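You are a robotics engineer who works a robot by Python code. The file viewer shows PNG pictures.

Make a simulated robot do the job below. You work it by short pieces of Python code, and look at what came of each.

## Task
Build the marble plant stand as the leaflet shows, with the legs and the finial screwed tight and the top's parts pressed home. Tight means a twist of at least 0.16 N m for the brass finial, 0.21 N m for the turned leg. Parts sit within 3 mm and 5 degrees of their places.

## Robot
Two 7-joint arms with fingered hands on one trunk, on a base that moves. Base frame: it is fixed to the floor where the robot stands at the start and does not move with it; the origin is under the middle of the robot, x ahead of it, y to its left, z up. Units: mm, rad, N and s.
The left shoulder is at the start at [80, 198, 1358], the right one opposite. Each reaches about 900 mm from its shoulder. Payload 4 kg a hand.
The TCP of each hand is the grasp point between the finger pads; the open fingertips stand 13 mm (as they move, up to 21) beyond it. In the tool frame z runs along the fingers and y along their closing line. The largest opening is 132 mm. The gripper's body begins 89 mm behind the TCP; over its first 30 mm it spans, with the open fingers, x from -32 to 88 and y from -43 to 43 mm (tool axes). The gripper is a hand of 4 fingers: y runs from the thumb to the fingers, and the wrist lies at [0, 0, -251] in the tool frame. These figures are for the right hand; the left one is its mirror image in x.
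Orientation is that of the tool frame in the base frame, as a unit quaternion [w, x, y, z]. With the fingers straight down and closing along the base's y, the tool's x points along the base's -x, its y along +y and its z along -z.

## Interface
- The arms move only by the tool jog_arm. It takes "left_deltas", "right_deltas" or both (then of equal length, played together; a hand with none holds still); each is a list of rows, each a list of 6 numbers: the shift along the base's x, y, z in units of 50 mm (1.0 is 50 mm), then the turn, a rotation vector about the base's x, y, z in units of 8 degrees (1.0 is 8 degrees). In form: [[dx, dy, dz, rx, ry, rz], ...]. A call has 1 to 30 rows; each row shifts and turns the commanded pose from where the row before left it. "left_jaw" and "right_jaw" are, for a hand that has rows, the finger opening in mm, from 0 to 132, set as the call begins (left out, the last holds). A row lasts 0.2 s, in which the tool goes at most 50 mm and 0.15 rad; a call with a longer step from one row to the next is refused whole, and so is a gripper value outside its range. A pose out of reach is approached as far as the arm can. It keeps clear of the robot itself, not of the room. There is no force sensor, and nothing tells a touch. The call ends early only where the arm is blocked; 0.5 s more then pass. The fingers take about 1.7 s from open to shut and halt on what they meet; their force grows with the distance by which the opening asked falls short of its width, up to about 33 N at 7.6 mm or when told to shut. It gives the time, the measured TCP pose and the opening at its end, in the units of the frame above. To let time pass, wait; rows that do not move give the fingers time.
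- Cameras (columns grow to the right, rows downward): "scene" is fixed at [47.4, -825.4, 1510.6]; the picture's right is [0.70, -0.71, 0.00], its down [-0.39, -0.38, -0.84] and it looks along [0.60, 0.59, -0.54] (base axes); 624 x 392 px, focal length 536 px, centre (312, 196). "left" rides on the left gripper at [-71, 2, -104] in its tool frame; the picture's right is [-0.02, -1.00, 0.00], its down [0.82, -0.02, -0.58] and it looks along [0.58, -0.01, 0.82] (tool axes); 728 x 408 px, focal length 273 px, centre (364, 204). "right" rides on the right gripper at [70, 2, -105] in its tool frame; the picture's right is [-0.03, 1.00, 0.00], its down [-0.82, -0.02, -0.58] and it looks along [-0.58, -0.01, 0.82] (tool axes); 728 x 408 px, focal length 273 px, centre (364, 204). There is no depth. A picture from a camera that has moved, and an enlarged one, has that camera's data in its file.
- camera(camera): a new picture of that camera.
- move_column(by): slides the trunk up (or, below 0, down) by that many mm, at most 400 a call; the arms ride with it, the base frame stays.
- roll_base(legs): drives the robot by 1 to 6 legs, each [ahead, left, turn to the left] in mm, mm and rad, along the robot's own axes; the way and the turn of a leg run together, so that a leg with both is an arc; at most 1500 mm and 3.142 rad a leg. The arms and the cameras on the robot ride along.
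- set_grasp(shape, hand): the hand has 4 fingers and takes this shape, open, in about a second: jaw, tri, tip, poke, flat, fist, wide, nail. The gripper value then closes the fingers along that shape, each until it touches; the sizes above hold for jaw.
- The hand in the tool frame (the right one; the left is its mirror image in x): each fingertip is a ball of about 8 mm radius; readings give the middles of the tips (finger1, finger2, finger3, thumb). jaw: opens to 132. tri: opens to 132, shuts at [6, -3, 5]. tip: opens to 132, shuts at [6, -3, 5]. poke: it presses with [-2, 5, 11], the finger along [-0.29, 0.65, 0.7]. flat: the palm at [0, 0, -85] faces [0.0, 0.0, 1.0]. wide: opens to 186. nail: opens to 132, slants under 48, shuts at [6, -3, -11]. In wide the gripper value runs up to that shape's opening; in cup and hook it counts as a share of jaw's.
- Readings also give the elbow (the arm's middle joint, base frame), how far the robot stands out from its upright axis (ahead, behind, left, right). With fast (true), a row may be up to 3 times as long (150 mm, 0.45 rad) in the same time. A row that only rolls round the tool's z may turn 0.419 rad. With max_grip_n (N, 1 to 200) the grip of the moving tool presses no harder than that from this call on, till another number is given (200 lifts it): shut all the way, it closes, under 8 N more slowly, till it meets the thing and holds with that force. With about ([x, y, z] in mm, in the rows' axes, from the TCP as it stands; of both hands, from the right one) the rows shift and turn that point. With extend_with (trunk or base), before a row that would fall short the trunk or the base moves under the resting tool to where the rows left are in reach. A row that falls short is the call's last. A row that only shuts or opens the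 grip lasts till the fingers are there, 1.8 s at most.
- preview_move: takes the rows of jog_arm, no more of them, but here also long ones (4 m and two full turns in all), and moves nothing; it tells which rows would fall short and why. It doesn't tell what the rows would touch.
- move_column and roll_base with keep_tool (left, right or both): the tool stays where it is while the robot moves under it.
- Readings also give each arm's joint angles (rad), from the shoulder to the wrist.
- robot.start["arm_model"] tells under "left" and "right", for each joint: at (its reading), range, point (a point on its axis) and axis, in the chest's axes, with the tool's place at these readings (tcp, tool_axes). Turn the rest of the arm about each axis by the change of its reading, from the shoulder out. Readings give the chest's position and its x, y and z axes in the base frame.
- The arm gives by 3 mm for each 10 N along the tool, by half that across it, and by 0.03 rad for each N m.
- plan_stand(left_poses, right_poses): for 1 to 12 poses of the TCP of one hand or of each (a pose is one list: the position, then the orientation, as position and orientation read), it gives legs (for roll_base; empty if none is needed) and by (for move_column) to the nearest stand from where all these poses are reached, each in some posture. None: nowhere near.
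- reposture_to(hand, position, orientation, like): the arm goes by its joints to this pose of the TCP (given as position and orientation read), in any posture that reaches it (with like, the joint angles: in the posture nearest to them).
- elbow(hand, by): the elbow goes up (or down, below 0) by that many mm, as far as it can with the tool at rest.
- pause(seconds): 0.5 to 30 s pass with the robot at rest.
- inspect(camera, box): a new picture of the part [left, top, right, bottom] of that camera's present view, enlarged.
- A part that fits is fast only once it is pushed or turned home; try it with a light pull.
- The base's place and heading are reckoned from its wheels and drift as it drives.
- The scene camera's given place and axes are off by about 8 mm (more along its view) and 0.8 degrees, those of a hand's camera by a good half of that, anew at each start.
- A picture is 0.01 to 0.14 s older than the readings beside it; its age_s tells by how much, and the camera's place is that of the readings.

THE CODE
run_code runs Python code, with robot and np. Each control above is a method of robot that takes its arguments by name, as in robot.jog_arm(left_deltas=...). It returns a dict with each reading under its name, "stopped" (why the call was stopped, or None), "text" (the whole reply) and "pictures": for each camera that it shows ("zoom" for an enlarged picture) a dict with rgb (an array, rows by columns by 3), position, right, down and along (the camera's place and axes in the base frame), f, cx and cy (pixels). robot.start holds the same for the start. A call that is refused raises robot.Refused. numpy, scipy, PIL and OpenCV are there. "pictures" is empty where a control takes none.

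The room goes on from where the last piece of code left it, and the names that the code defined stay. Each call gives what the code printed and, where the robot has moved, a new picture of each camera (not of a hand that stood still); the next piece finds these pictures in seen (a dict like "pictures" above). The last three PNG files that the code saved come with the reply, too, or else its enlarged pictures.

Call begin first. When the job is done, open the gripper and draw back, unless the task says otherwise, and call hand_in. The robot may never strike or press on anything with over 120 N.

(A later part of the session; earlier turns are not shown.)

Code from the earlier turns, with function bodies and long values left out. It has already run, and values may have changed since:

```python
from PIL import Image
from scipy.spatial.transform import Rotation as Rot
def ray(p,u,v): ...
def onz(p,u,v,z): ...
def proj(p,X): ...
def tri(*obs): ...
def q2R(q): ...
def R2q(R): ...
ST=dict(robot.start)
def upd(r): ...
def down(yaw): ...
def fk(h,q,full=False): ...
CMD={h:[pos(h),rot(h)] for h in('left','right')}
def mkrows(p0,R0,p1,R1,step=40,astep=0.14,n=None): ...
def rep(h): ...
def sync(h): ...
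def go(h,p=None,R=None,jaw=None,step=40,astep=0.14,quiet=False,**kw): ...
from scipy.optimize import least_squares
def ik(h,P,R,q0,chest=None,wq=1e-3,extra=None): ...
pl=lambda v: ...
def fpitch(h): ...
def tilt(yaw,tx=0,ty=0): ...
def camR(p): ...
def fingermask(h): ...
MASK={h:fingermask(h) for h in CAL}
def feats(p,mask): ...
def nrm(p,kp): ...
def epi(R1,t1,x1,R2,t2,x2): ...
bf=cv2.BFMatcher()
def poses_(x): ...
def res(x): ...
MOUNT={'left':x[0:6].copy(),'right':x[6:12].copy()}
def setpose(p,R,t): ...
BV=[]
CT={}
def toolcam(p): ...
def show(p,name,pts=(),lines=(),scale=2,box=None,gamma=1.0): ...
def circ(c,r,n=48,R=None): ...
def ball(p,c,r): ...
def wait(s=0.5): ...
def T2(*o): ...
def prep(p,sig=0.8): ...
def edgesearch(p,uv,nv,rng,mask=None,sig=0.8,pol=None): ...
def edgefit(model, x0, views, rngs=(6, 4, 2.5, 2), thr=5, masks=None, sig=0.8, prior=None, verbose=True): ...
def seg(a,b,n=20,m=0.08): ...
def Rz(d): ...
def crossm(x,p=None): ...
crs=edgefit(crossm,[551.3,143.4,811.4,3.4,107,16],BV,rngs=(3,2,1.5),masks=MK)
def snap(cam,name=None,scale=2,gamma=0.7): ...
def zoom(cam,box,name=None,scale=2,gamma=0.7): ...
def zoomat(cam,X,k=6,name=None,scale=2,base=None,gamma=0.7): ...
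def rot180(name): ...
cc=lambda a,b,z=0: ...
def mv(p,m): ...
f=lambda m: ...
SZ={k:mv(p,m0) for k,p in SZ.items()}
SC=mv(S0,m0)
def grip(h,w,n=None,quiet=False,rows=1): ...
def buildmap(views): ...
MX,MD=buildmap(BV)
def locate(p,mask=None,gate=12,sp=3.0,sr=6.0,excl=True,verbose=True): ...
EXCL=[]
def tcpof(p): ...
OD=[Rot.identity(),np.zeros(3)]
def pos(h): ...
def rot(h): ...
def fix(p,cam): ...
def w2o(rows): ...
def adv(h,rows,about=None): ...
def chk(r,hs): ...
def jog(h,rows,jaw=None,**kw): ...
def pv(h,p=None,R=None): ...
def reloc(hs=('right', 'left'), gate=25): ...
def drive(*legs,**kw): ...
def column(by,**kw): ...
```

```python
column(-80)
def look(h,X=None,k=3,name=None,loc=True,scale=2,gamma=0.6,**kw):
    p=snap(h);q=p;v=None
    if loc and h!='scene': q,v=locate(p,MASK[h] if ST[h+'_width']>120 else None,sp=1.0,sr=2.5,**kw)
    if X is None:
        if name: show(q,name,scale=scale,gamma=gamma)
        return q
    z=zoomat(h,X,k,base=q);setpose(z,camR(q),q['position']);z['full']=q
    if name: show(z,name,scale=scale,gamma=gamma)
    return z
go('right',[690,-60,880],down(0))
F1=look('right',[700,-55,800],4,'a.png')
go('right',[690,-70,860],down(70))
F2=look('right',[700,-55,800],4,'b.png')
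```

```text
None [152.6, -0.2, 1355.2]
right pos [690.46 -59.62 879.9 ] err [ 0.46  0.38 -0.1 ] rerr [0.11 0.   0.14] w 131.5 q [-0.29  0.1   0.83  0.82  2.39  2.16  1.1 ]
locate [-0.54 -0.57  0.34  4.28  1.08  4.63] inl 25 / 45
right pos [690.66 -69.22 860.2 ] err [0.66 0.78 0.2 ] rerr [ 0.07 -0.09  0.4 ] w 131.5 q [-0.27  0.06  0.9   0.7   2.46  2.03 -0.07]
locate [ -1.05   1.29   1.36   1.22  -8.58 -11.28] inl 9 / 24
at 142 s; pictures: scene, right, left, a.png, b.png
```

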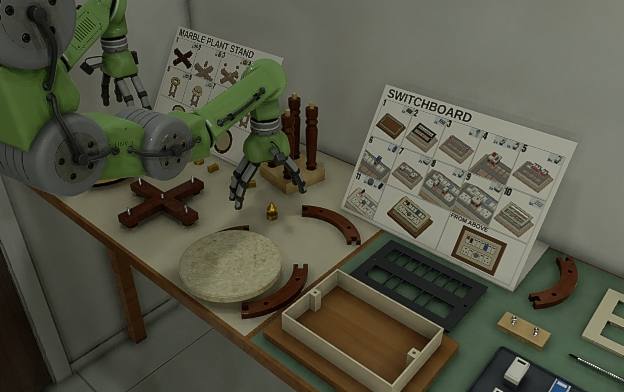

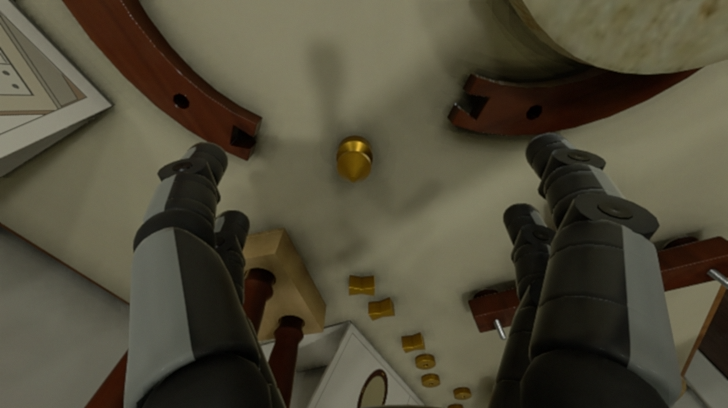

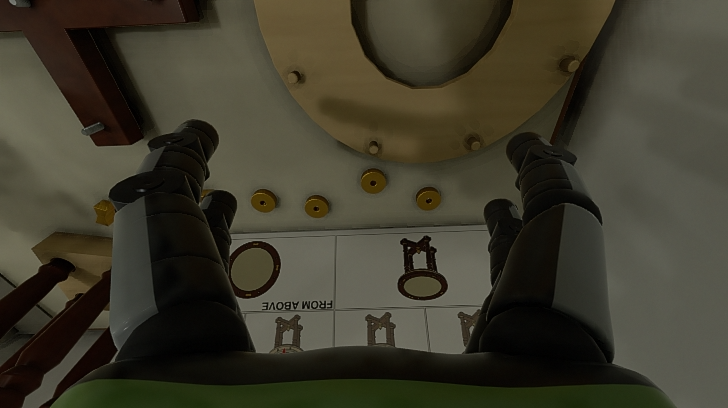

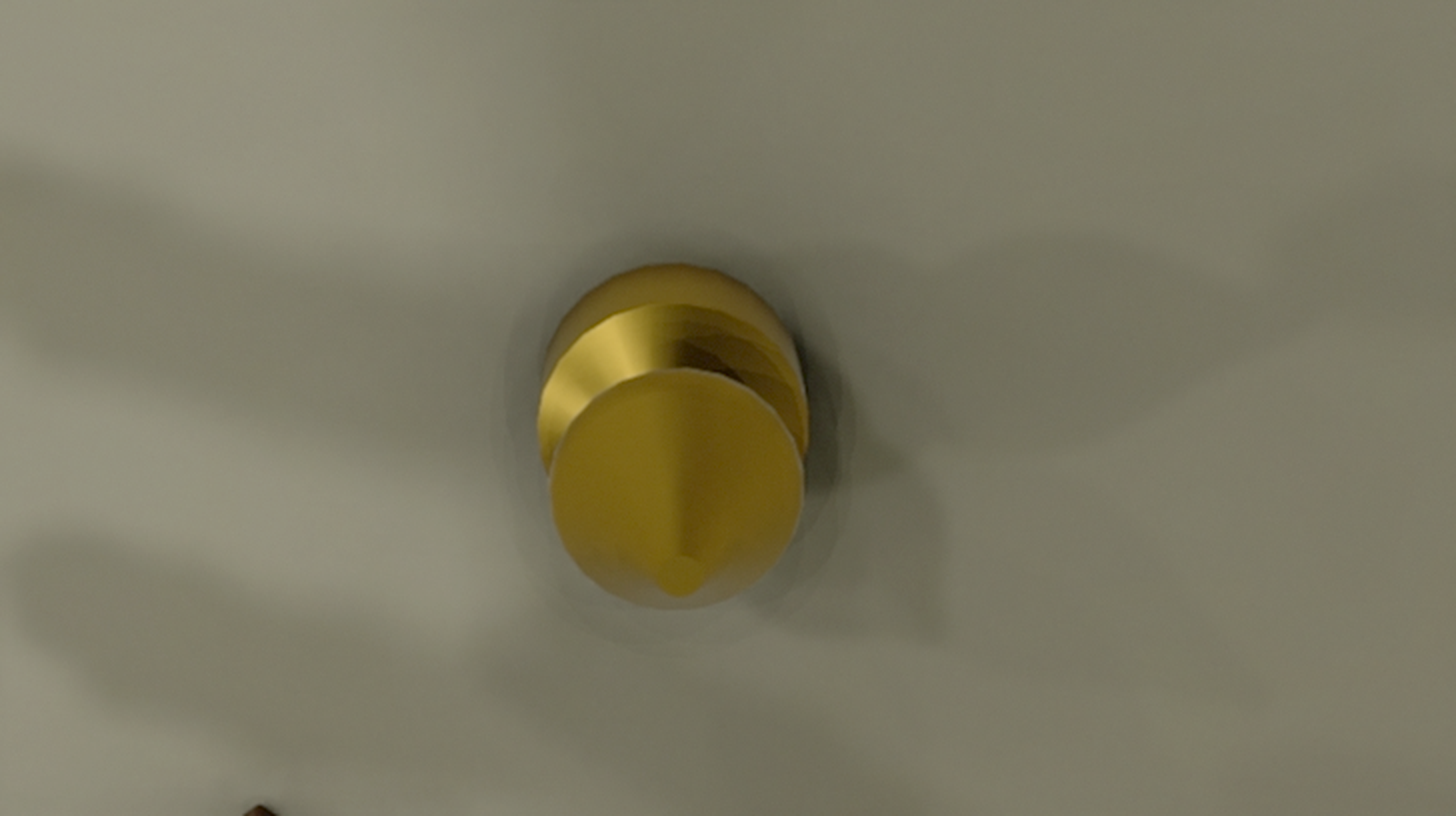

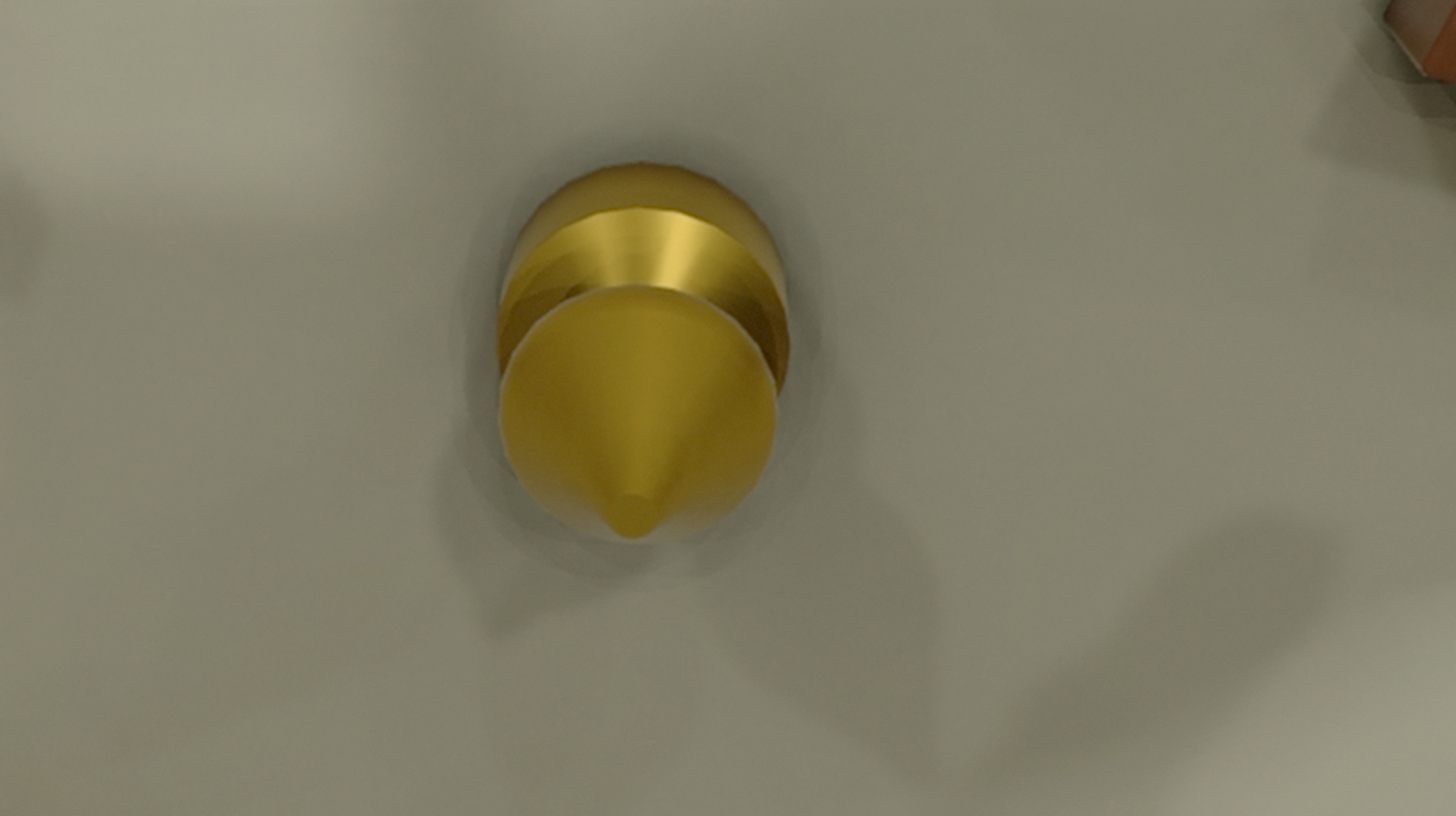

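```python
print(tri((F1,681/2,577/2),(F2,633/2,516/2),(SZ['fin'],310,228)))
print(tri((F1,681/2,577/2),(SZ['fin'],310,228)))
def arc(p,c,r,half=75,near=True,n=40,R=None):
    R=np.eye(3) if R is None else R
    d=R.T@(p['position']-np.array(c));a0=np.arctan2(d[1],d[0])+(0 if near else np.pi)
    a=a0+np.radians(np.linspace(-half,half,n));return np.array(c)+np.c_[r*np.cos(a),r*np.sin(a),0*a]@R.T
def finm(x,p):
    o=np.zeros(3)
    if p is F1:o=np.r_[x[7:9],0]
    if p is F2:o=np.r_[x[9:11],0]
    c=np.array(x[:3])+o
    return [arc(p,c,x[3]),arc(p,c+[0,0,x[4]],x[3],80),arc(p,c+[0,0,x[5]],x[6],110)]
t=tri((F1,681/2,577/2),(SZ['fin'],310,228))[0]
x0=[t[0],t[1],780.5,12,10.5,28,11,0,0,0,0]
fx=edgefit(finm,x0,[F1,F2,SZ['fin']],rngs=(14,10,6,4,3),thr=3,prior=lambda x:x[7:]*1.0)
ims=[show(p,None,lines=finm(fx,p),scale=2,gamma=0.6,box=b) for p,b in((F1,(230,100,440,330)),(F2,(220,60,430,290)),(SZ['fin'],(210,162,420,392)))]
def tile(ims,name,cols=None):
    cols=cols or len(ims);w=max(i.width for i in ims);h=max(i.height for i in ims)
    M=Image.new('RGB',(w*cols,h*((len(ims)+cols-1)//cols)))
    for i,im in enumerate(ims): M.paste(im,(w*(i%cols),h*(i//cols)))
    M.save(name)
tile(ims,'a.png')
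```

```text
(array([705.87, -59.94, 821.92]), array([0.24, 0.21, 0.35]))
(array([705.97, -60.  , 821.78]), array([0.28, 0.28]))
fit [706.73 -59.63 781.28  12.93  10.51  22.58  11.57  -0.65  -0.22  -0.29   0.49] n 361 med 0.27
at 142 s; pictures: a.png
```

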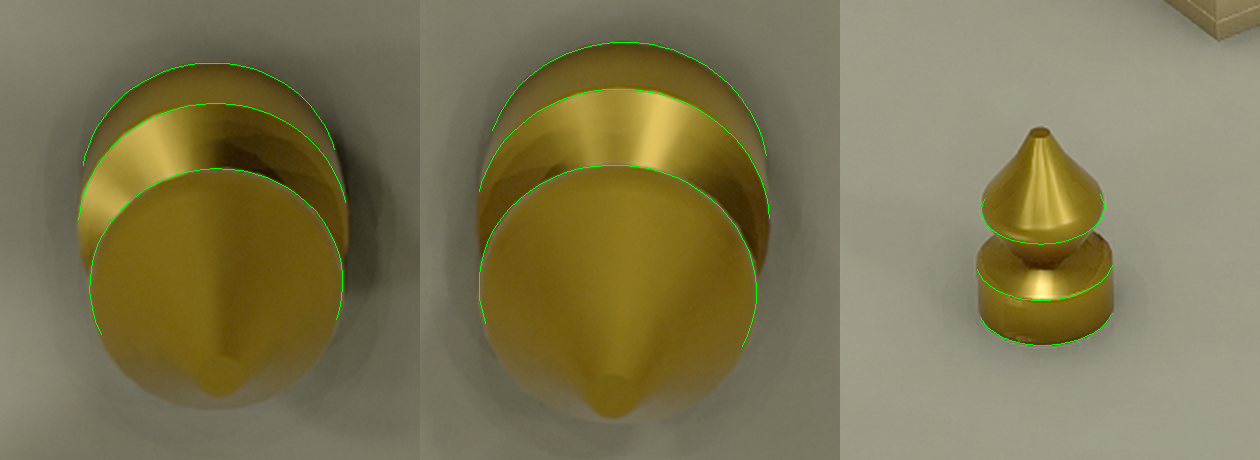

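```python
TZ=781.0
def look(h,X=None,k=3,name=None,loc=True,scale=2,gamma=0.6,nmin=30):
    p=snap(h);q=p
    if loc and h!='scene':
        q2,v=locate(p,MASK[h] if ST[h+'_width']>120 else None,sp=1.0,sr=2.5,verbose=False)
        if v is not None and q2.get('inl',0)>=nmin: q=q2
    if X is None:
        if name: show(q,name,scale=scale,gamma=gamma)
        return q
    z=zoomat(h,X,k,base=q);setpose(z,camR(q),q['position']);z['full']=q
    if name: show(z,name,scale=scale,gamma=gamma)
    return z
_loc0=locate
def locate(p,mask=None,gate=12,sp=3.0,sr=6.0,verbose=True):
    kp,des=feats(p,mask)
    ok=((MX-p['position'])@p['along']>30)
    for c,r_ in EXCL: ok&=np.hypot(MX[:,0]-c[0],MX[:,1]-c[1])>r_
    X=MX[ok];D=MD[ok];uv=proj(p,X)
    d2=((kp[:,None,:]-uv[None])**2).sum(-1);sim=des@D.T;sim[d2>gate**2]=0
    j=sim.argmax(1);good=sim.max(1)>0.90
    X=X[j[good]];k=kp[good]
    if len(X)<6:
        if verbose: print('locate failed',len(X))
        return p,None
    c=p['tp'] if 'tp' in p else p['position'];R=camR(p)
    def ps(v):
        dR=Rot.from_rotvec(v[3:]*1e-3);q=dict(p);setpose(q,dR.as_matrix()@R,c+v[:3]+dR.apply(p['position']-c));return q
    f=lambda v:np.r_[(proj(ps(v),X)-k).ravel()/0.5,v[:3]/sp,v[3:]/sr]
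    v=least_squares(f,np.zeros(6),loss='soft_l1',f_scale=2).x
    v=least_squares(f,v,loss='cauchy',f_scale=1).x
    q=ps(v);e=np.linalg.norm(proj(q,X)-k,axis=1);q['inl']=int((e<1).sum())
    if verbose: print('locate',v,'inl',q['inl'],'/',len(e))
    return q,v
def tz(h,X=(0,0,15),k=3,name=None):
    # enlarged picture around a tool-frame point; returns world and tool-frame versions
    b=dict(cam=h,rgb=np.zeros((408,728,3)),f=272.8,cx=364.,cy=204.);setpose(b,*CT[h])
    z=zoomat(h,X,k,base=b);t=toolcam(z)
    if name: show(z,name,gamma=0.6)
    return z,t
go('right',[706.3,-59.7,850],down(0),jaw=26)
go('right',[706.3,-59.7,803],down(0),step=15)
z,t=tz('right',name='a.png')
zoomat('scene',[706,-60,800],6,'b.png',base=SC)
FP=dict(r=12.95,h=10.5,hb=22.6,rb=11.57)
def finm2(x,p,R=None):
    c=np.array(x[:3]);R=np.eye(3) if R is None else R
    return [arc(p,c,FP['r'],60,R=R),arc(p,c+R@[0,0,FP['h']],FP['r'],65,R=R),arc(p,c+R@[0,0,FP['hb']],FP['rb'],100,R=R)]
x=edgefit(finm2,[706.3,-59.7,TZ],[z],rngs=(12,8,5,3),thr=3,prior=lambda x:[(x[2]-TZ)*3])
print('rel to tcp',x-tcpof(z)[0],tcpof(z)[0])
show(z,'a.png',lines=finm2(x,z),gamma=0.6)
```

```text
right pos [707.06 -59.32 850.8 ] err [0.76 0.38 0.8 ] rerr [-0.    0.34  0.03] w 26.1 q [-0.28  0.22  0.67  0.76  2.47  2.02  1.18]
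right pos [706.45 -57.42 804.  ] err [0.15 2.28 1.  ] rerr [-0.    0.34  0.14] w 25.8 q [-0.28  0.28  0.52  0.72  2.56  1.85  1.26]
fit [706.97 -60.95 780.94] n 120 med 0.44
rel to tcp [  0.84  -2.27 -24.22] [706.12 -58.68 805.16]
at 145 s; pictures: scene, right, b.png, a.png
```

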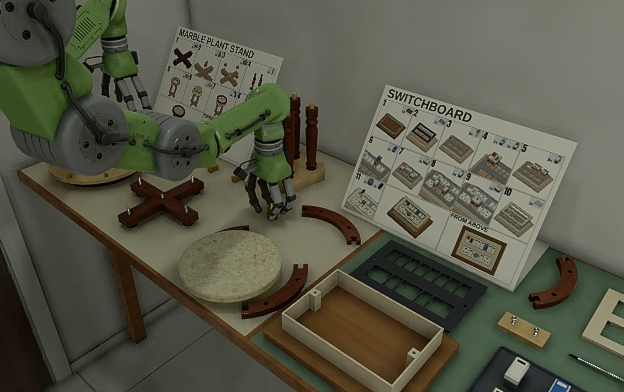

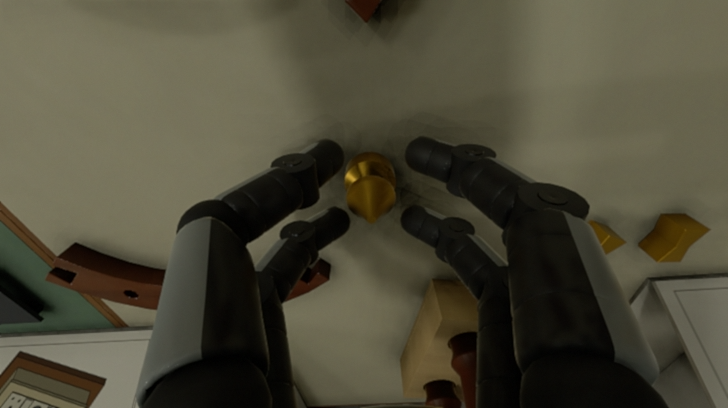

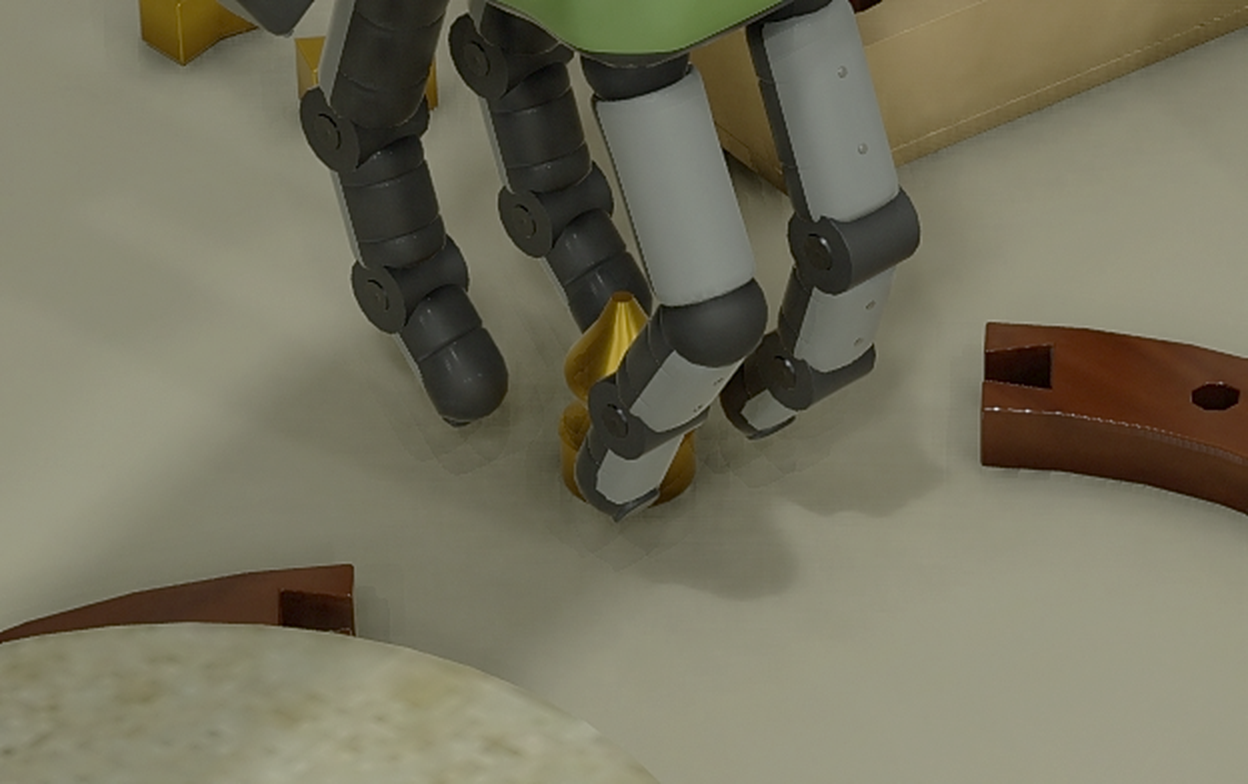

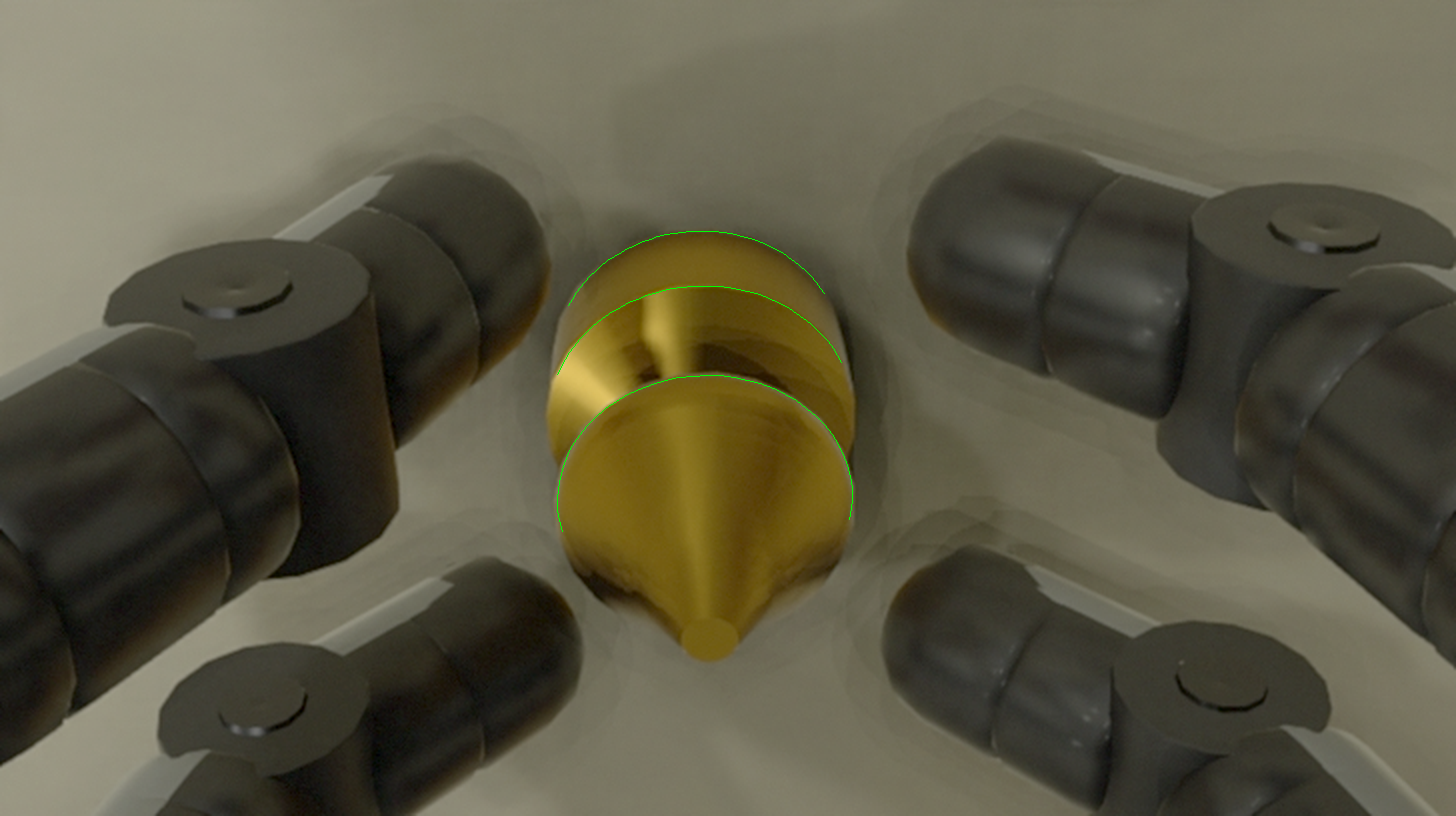

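```python
def rel(h,d,dyaw=0,**kw):
    return go(h,CMD[h][0]+np.array(d,float),Rot.from_euler('z',dyaw,degrees=True)*CMD[h][1],**kw)
rel('right',[0.8,-2.2,-10.3],step=5)
grip('right',0,n=12)
z,t=tz('right')
xt=edgefit(lambda x,p:finm2(x,p,np.diag([1,-1,-1.])),[0,0,14],[t],rngs=(16,10,6,3),thr=3)
show(t,'a.png',lines=finm2(xt,t,np.diag([1,-1,-1.])),gamma=0.6)
rep('right')
```

```text
right pos [708.36 -61.12 794.4 ] err [1.26 0.78 1.7 ] rerr [-0.    0.34  0.14] w 25.7 q [-0.28  0.3   0.49  0.7   2.58  1.81  1.28]
right w 0.0 [[18.3, 6.5, 4.9], [-18.0, 6.4, 4.9], [-18.1, -6.2, 5.1], [19.2, -5.0, 5.1]]
fit [ 0.55  0.29 14.  ] n 75 med 0.67
right pos [706.56 -61.32 793.5 ] err [-0.54  0.58  0.8 ] rerr [0.11 0.34 0.14] w 0.0 q [-0.28  0.3   0.49  0.7   2.58  1.81  1.28]
at 148 s; pictures: scene, right, a.png
```

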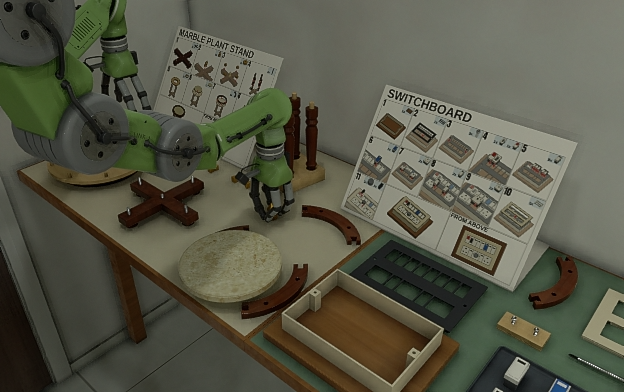

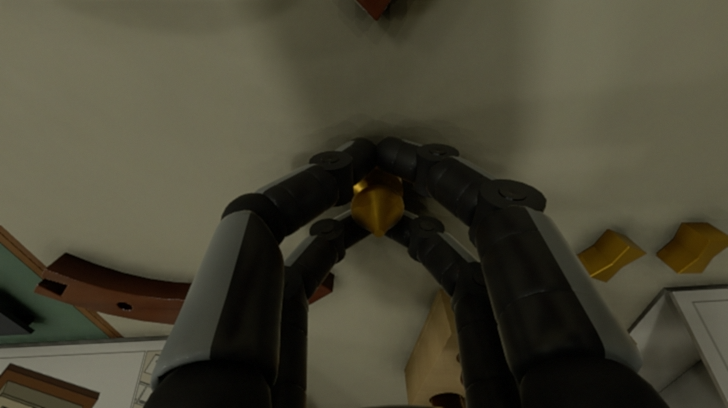

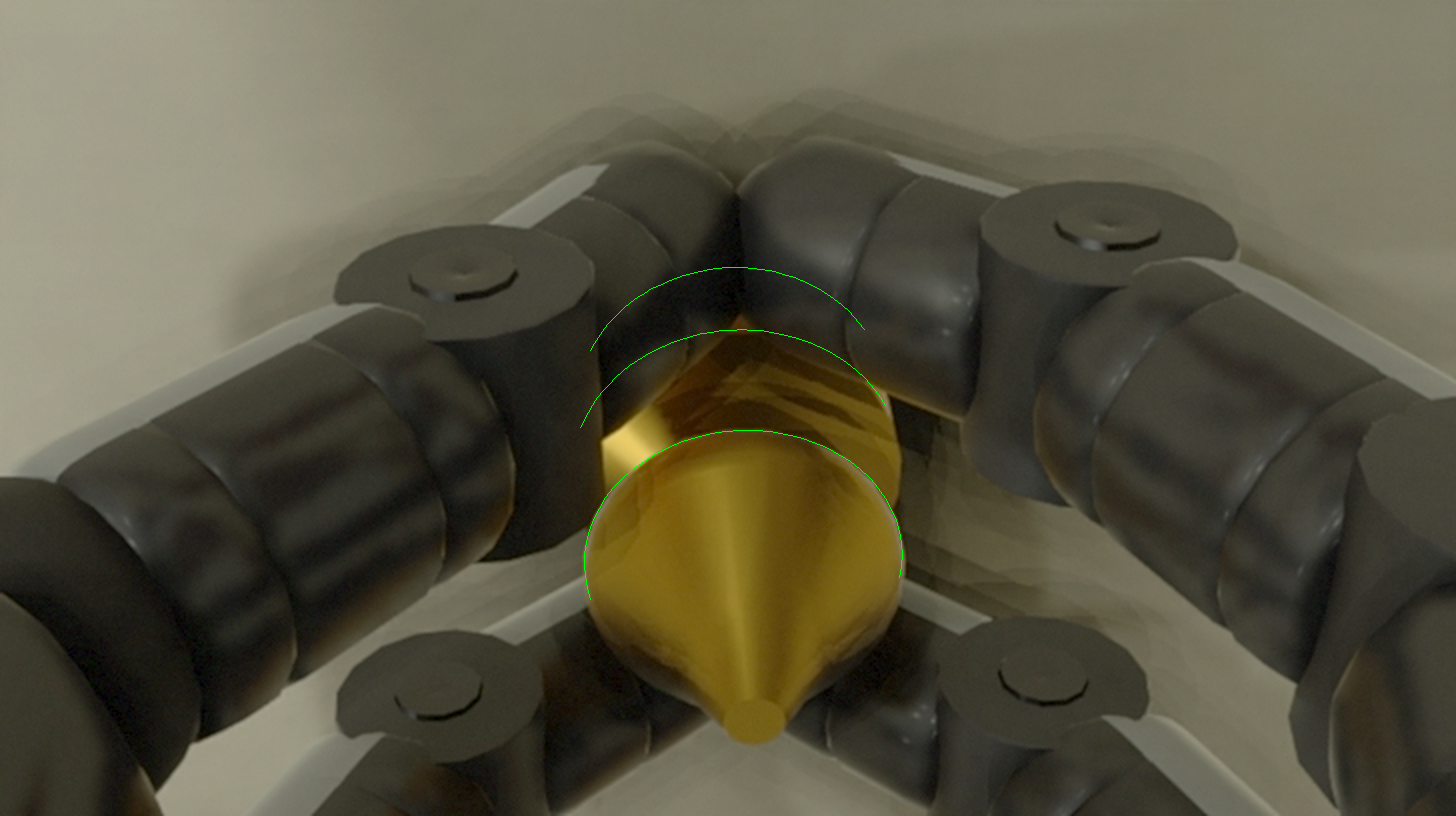

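```python
FL=np.diag([1,-1,-1.])
def finm3(x,p,R=FL):
    c=np.array(x[:3])
    return [arc(p,c+R@[0,0,FP['hb']],FP['rb'],100,R=R),circ(c+R@[0,0,40.8],1.9,24)]
rel('right',[0,0,6],step=3)
z,t=tz('right')
xt=edgefit(finm3,[0.5,0.3,14],[t],rngs=(20,10,6,3),thr=3)
show(t,'a.png',lines=finm3(xt,t),gamma=0.6);print(ST['right_fingertips'])
```

```text
right pos [708.16 -61.52 799.7 ] err [1.06 0.38 1.  ] rerr [-0.    0.34  0.14] w 0.0 q [-0.28  0.29  0.51  0.71  2.57  1.83  1.26]
fit [-1.08  0.35 16.77] n 51 med 0.5
[[18.3, 6.5, 4.9], [-17.9, 5.2, 5.2], [-17.9, -5.5, 4.7], [18.2, -4.5, 5.2]]
at 149 s; pictures: scene, right, a.png
```

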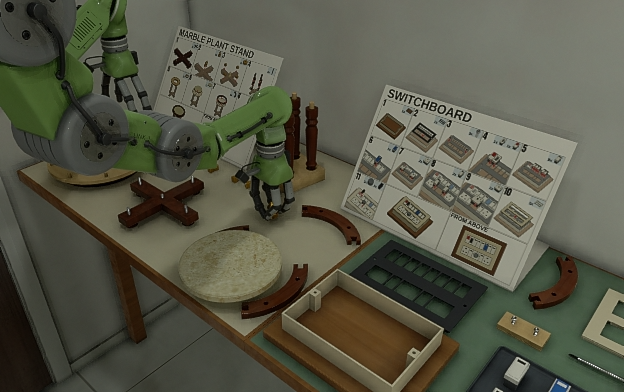

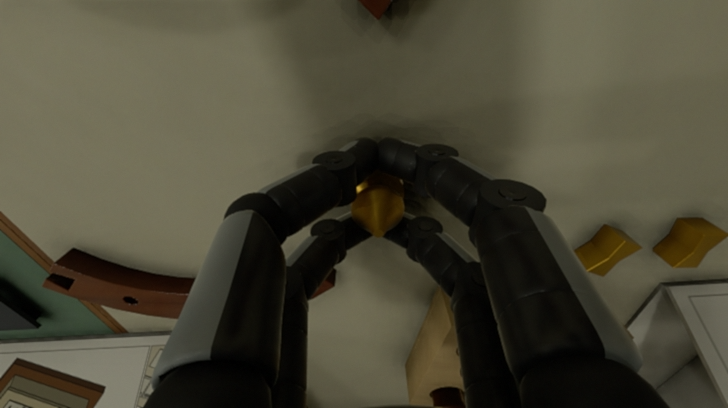

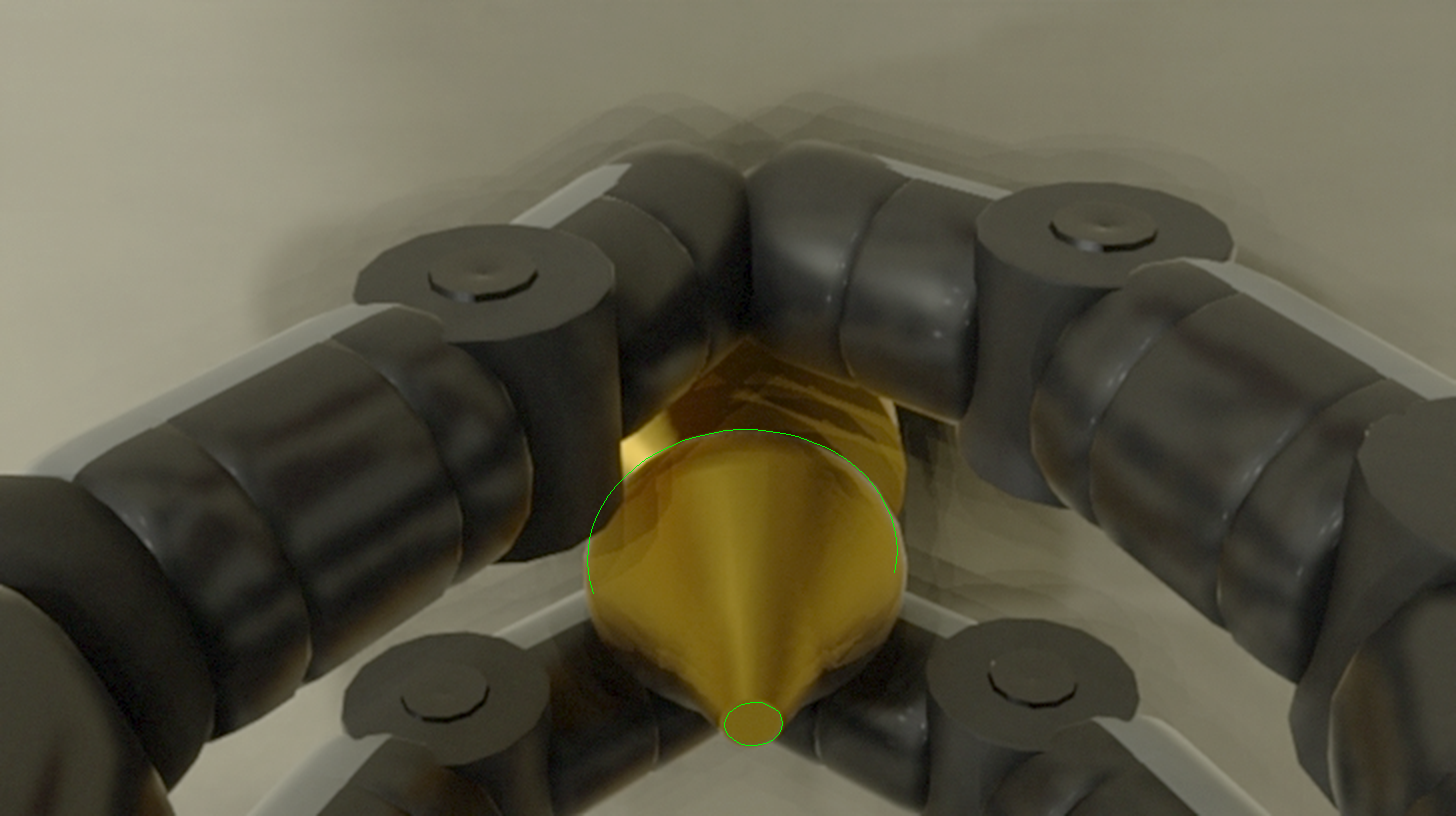

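```python
print('tip in tool',onz(t,754/2,722/2,14-40.8))
rel('right',[0,0,24],step=8)
go('right',[680,-80,910],step=25)
go('left',[600,260,940])
print('left edge of table',onz(BV[0],1040/2,0,TZ),onz(BV[0],915/2,555/2,TZ))
drive([-90,110,0])
reloc()
def frame(zdir,xdir):
    z=np.array(zdir,float);z/=np.linalg.norm(z);x=np.array(xdir,float);x=x-z*(x@z);x/=np.linalg.norm(x)
    return Rot.from_matrix(np.stack([x,np.cross(z,x),z],1))
a=np.radians(45);e=Rz(crs[3])@[1,0,0]
RH=frame(e*np.sin(a)+[0,0,-np.cos(a)],e*np.cos(a)+[0,0,np.sin(a)])
pv('left',cc(-115,0,40),RH)
```

```text
tip in tool [  1.58   0.22 -26.8 ]
right pos [707.56 -62.72 823.8 ] err [ 0.46 -0.82  1.1 ] rerr [-0.    0.23  0.14] w 0.0 q [-0.27  0.25  0.58  0.75  2.52  1.93  1.22]
right pos [681.16 -79.33 912.9 ] err [1.16 0.67 2.9 ] rerr [0.11 0.23 0.14] w 0.0 q [-0.26  0.02  0.92  0.88  2.3   2.31  0.98]
left pos [601.6  259.73 940.8 ] err [ 1.6  -0.27  0.8 ] rerr [0. 0. 0.] w 131.6 q [ 0.17 -0.4   1.2   1.16  2.11  2.56  0.36]
left edge of table [420.64 561.76 781.  ] [853.29 590.24 781.  ]
None [59.7, 113.8, 0.0] [63.8, 113.6, 1358.9] [591.0, 275.0, 344.0, 279.0]
locate [-1.15 -1.12 -1.01  0.58 -0.56 -0.72] inl 209 / 254
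locate [ 2.39  0.32  1.21 -2.92 11.46 -0.93] inl 16 / 25
OD -0.019686374613997925 [-1.12  0.6   0.  ]
every row is in reach
at 155 s; pictures: scene, right, left
```

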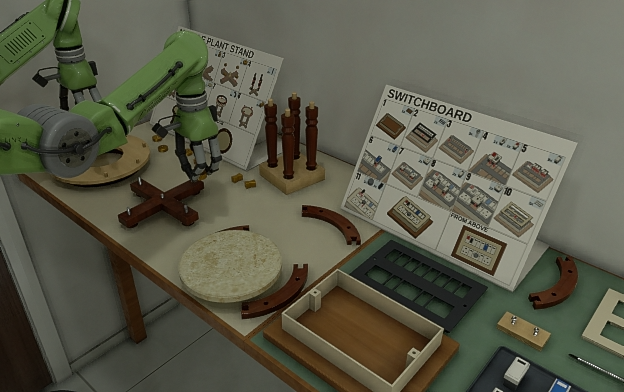

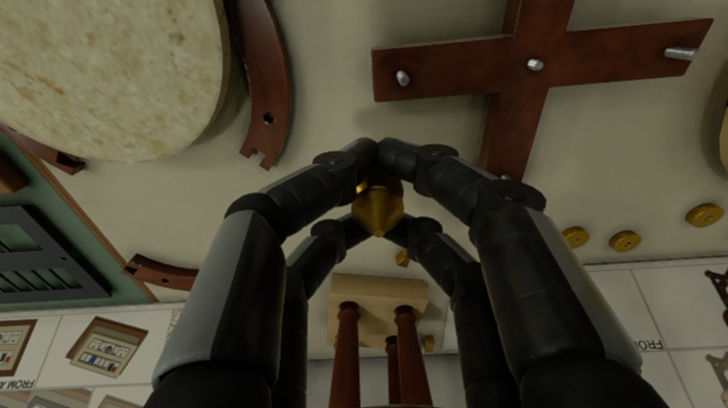

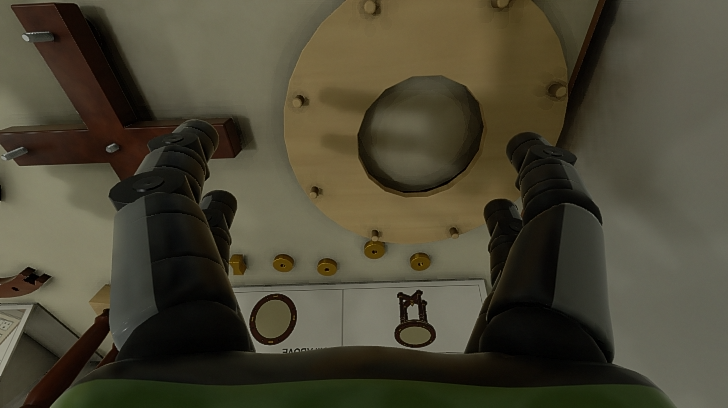

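```python
go('right',[590,0,910],down(0))
go('left',cc(-125,60,110),RH,jaw=70)
go('left',cc(-110,0,30),RH,step=20)
Lp=look('left',None,name='a.png')
zL=zoomat('left',cc(0,0,5),4,'b.png',base=Lp)
```

```text
right pos [590.58   1.6  908.8 ] err [ 0.58  1.6  -1.2 ] rerr [-0.11  0.23  0.09] w 0.0 q [-0.19 -0.02  0.95  0.9   2.29  2.31  0.91]
left pos [424.05 191.16 921.2 ] err [ 0.76 -4.19  0.26] rerr [ 0.   -0.07  0.1 ] w 70.0 q [-0.9  -0.8   0.47  2.1   2.03  1.57  2.08]
left pos [441.13 132.65 842.  ] err [-0.77 -3.72  1.06] rerr [ 0.   -0.07  0.1 ] w 69.7 q [-1.   -0.55  0.36  1.8   2.    1.48  2.31]
at 160 s; pictures: scene, right, left, a.png, b.png
```

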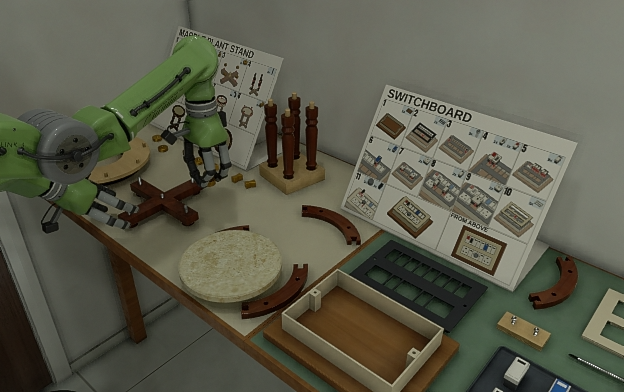

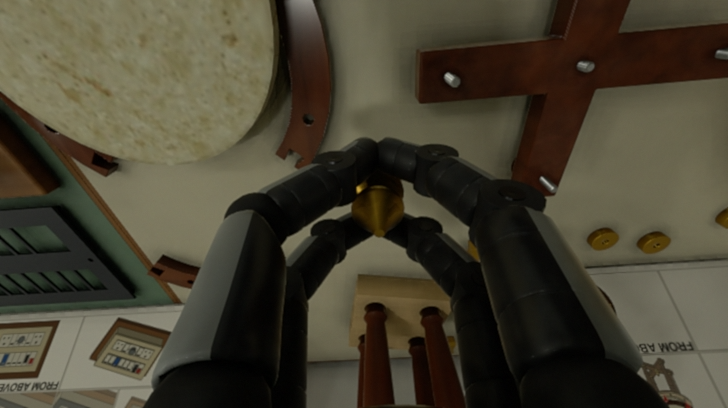

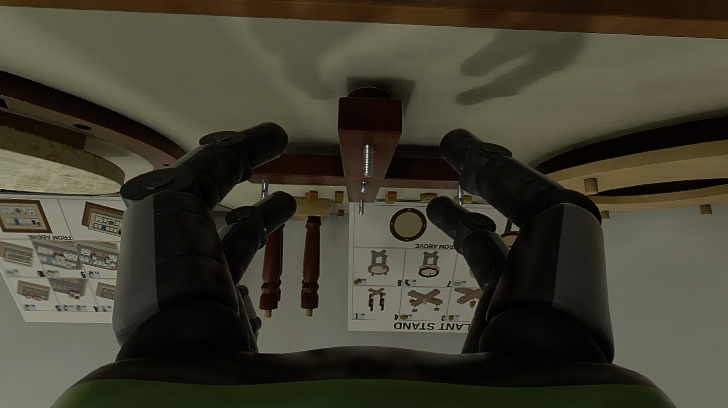

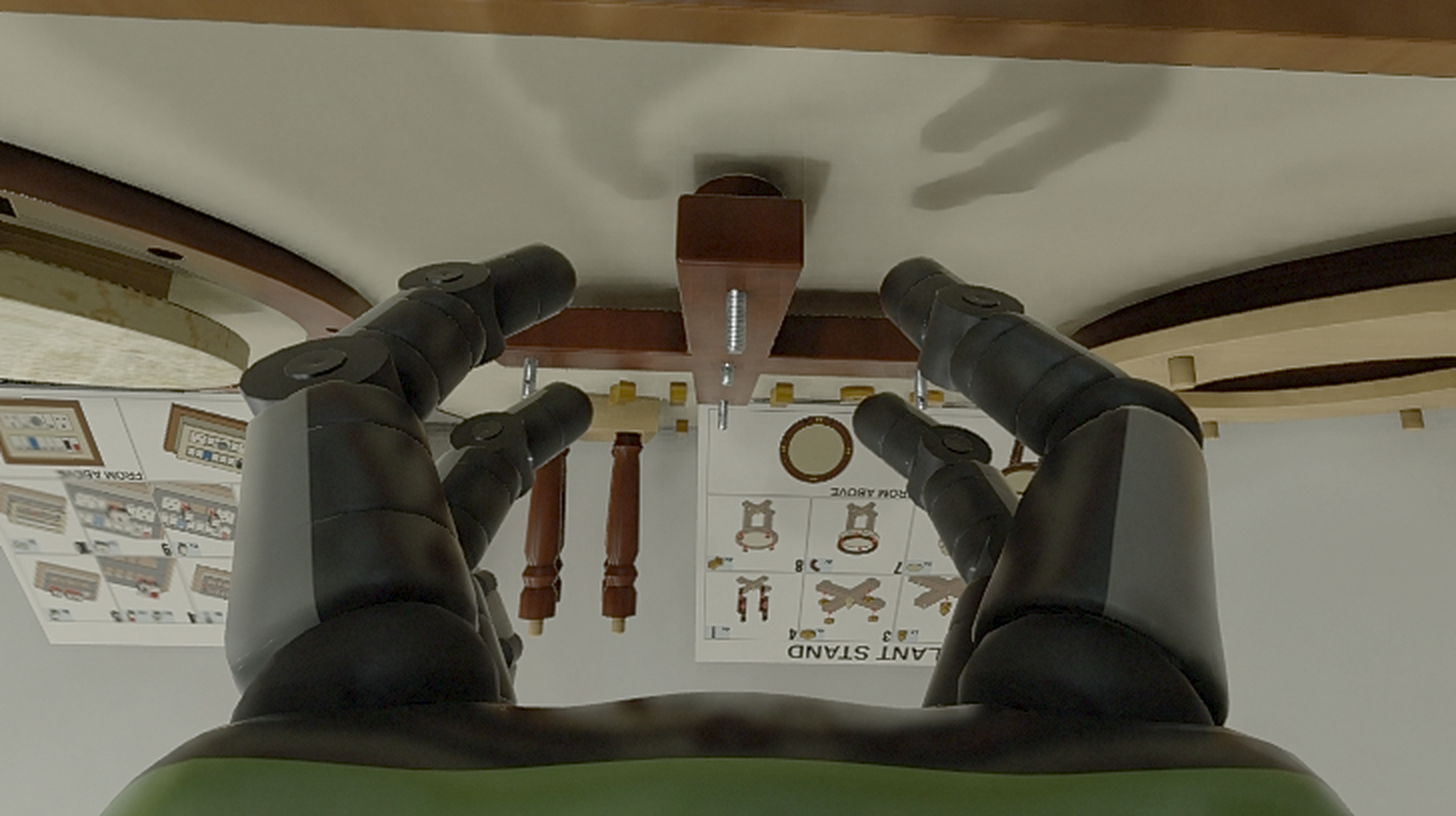

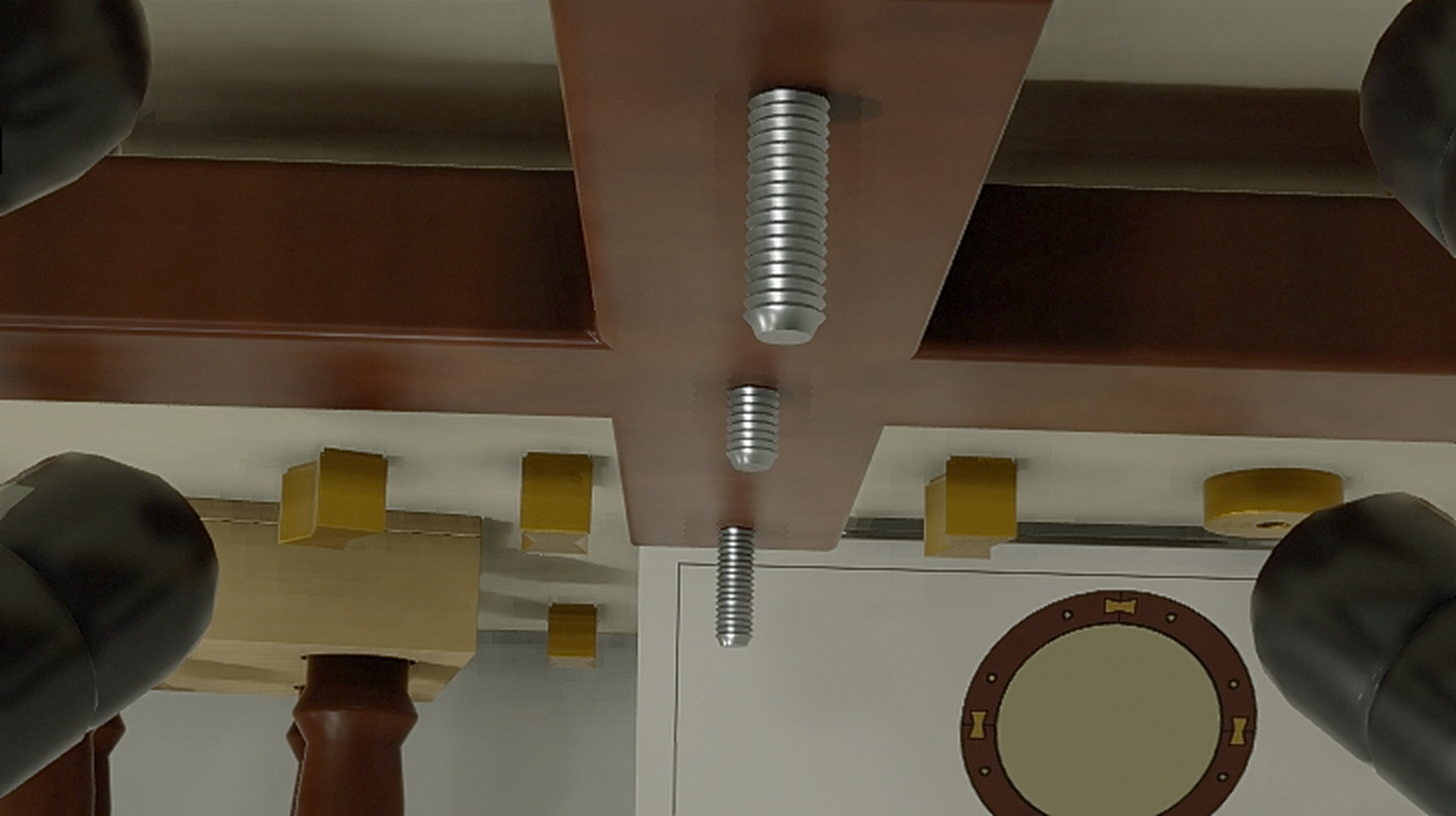

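```python
C0=np.array([crs[0],crs[1],crs[2]])
go('right',[C0[0],C0[1],890],down(90))
go('right',[C0[0],C0[1],842],down(90),step=12)
wait()
def crossfit(p,x0,mask=None,free=(0,1,3),rngs=(5,3,2,1.5),thr=4):
    def m(x,p):
        y=np.array(x0,float);y[list(free)]=x;return crossm(y)
    x=edgefit(m,np.array(x0)[list(free)],[p],rngs=rngs,masks=[mask],thr=thr)
    y=np.array(x0,float);y[list(free)]=x;return y
zL=zoomat('left',cc(0,0,15),6,'a.png',base=Lp);setpose(zL,camR(Lp),Lp['position'])
zS=zoomat('scene',cc(0,0,15),6,'b.png',base=SC)
pr=snap('right');show(pr,'c.png',lines=crossm(crs),gamma=0.6)
```

```text
right pos [552.23 143.81 890.6 ] err [0.54 0.77 0.6 ] rerr [0.   0.32 0.14] w 0.0 q [-0.51  0.01  0.99  0.73  2.4   2.15 -0.24]
right pos [553.23 144.41 841.1 ] err [ 1.54  1.37 -0.9 ] rerr [-0.08  0.41 -0.18] w 0.0 q [-0.51  0.06  0.84  0.72  2.49  1.99 -0.15]
at 165 s; pictures: scene, right, a.png, b.png, c.png
```

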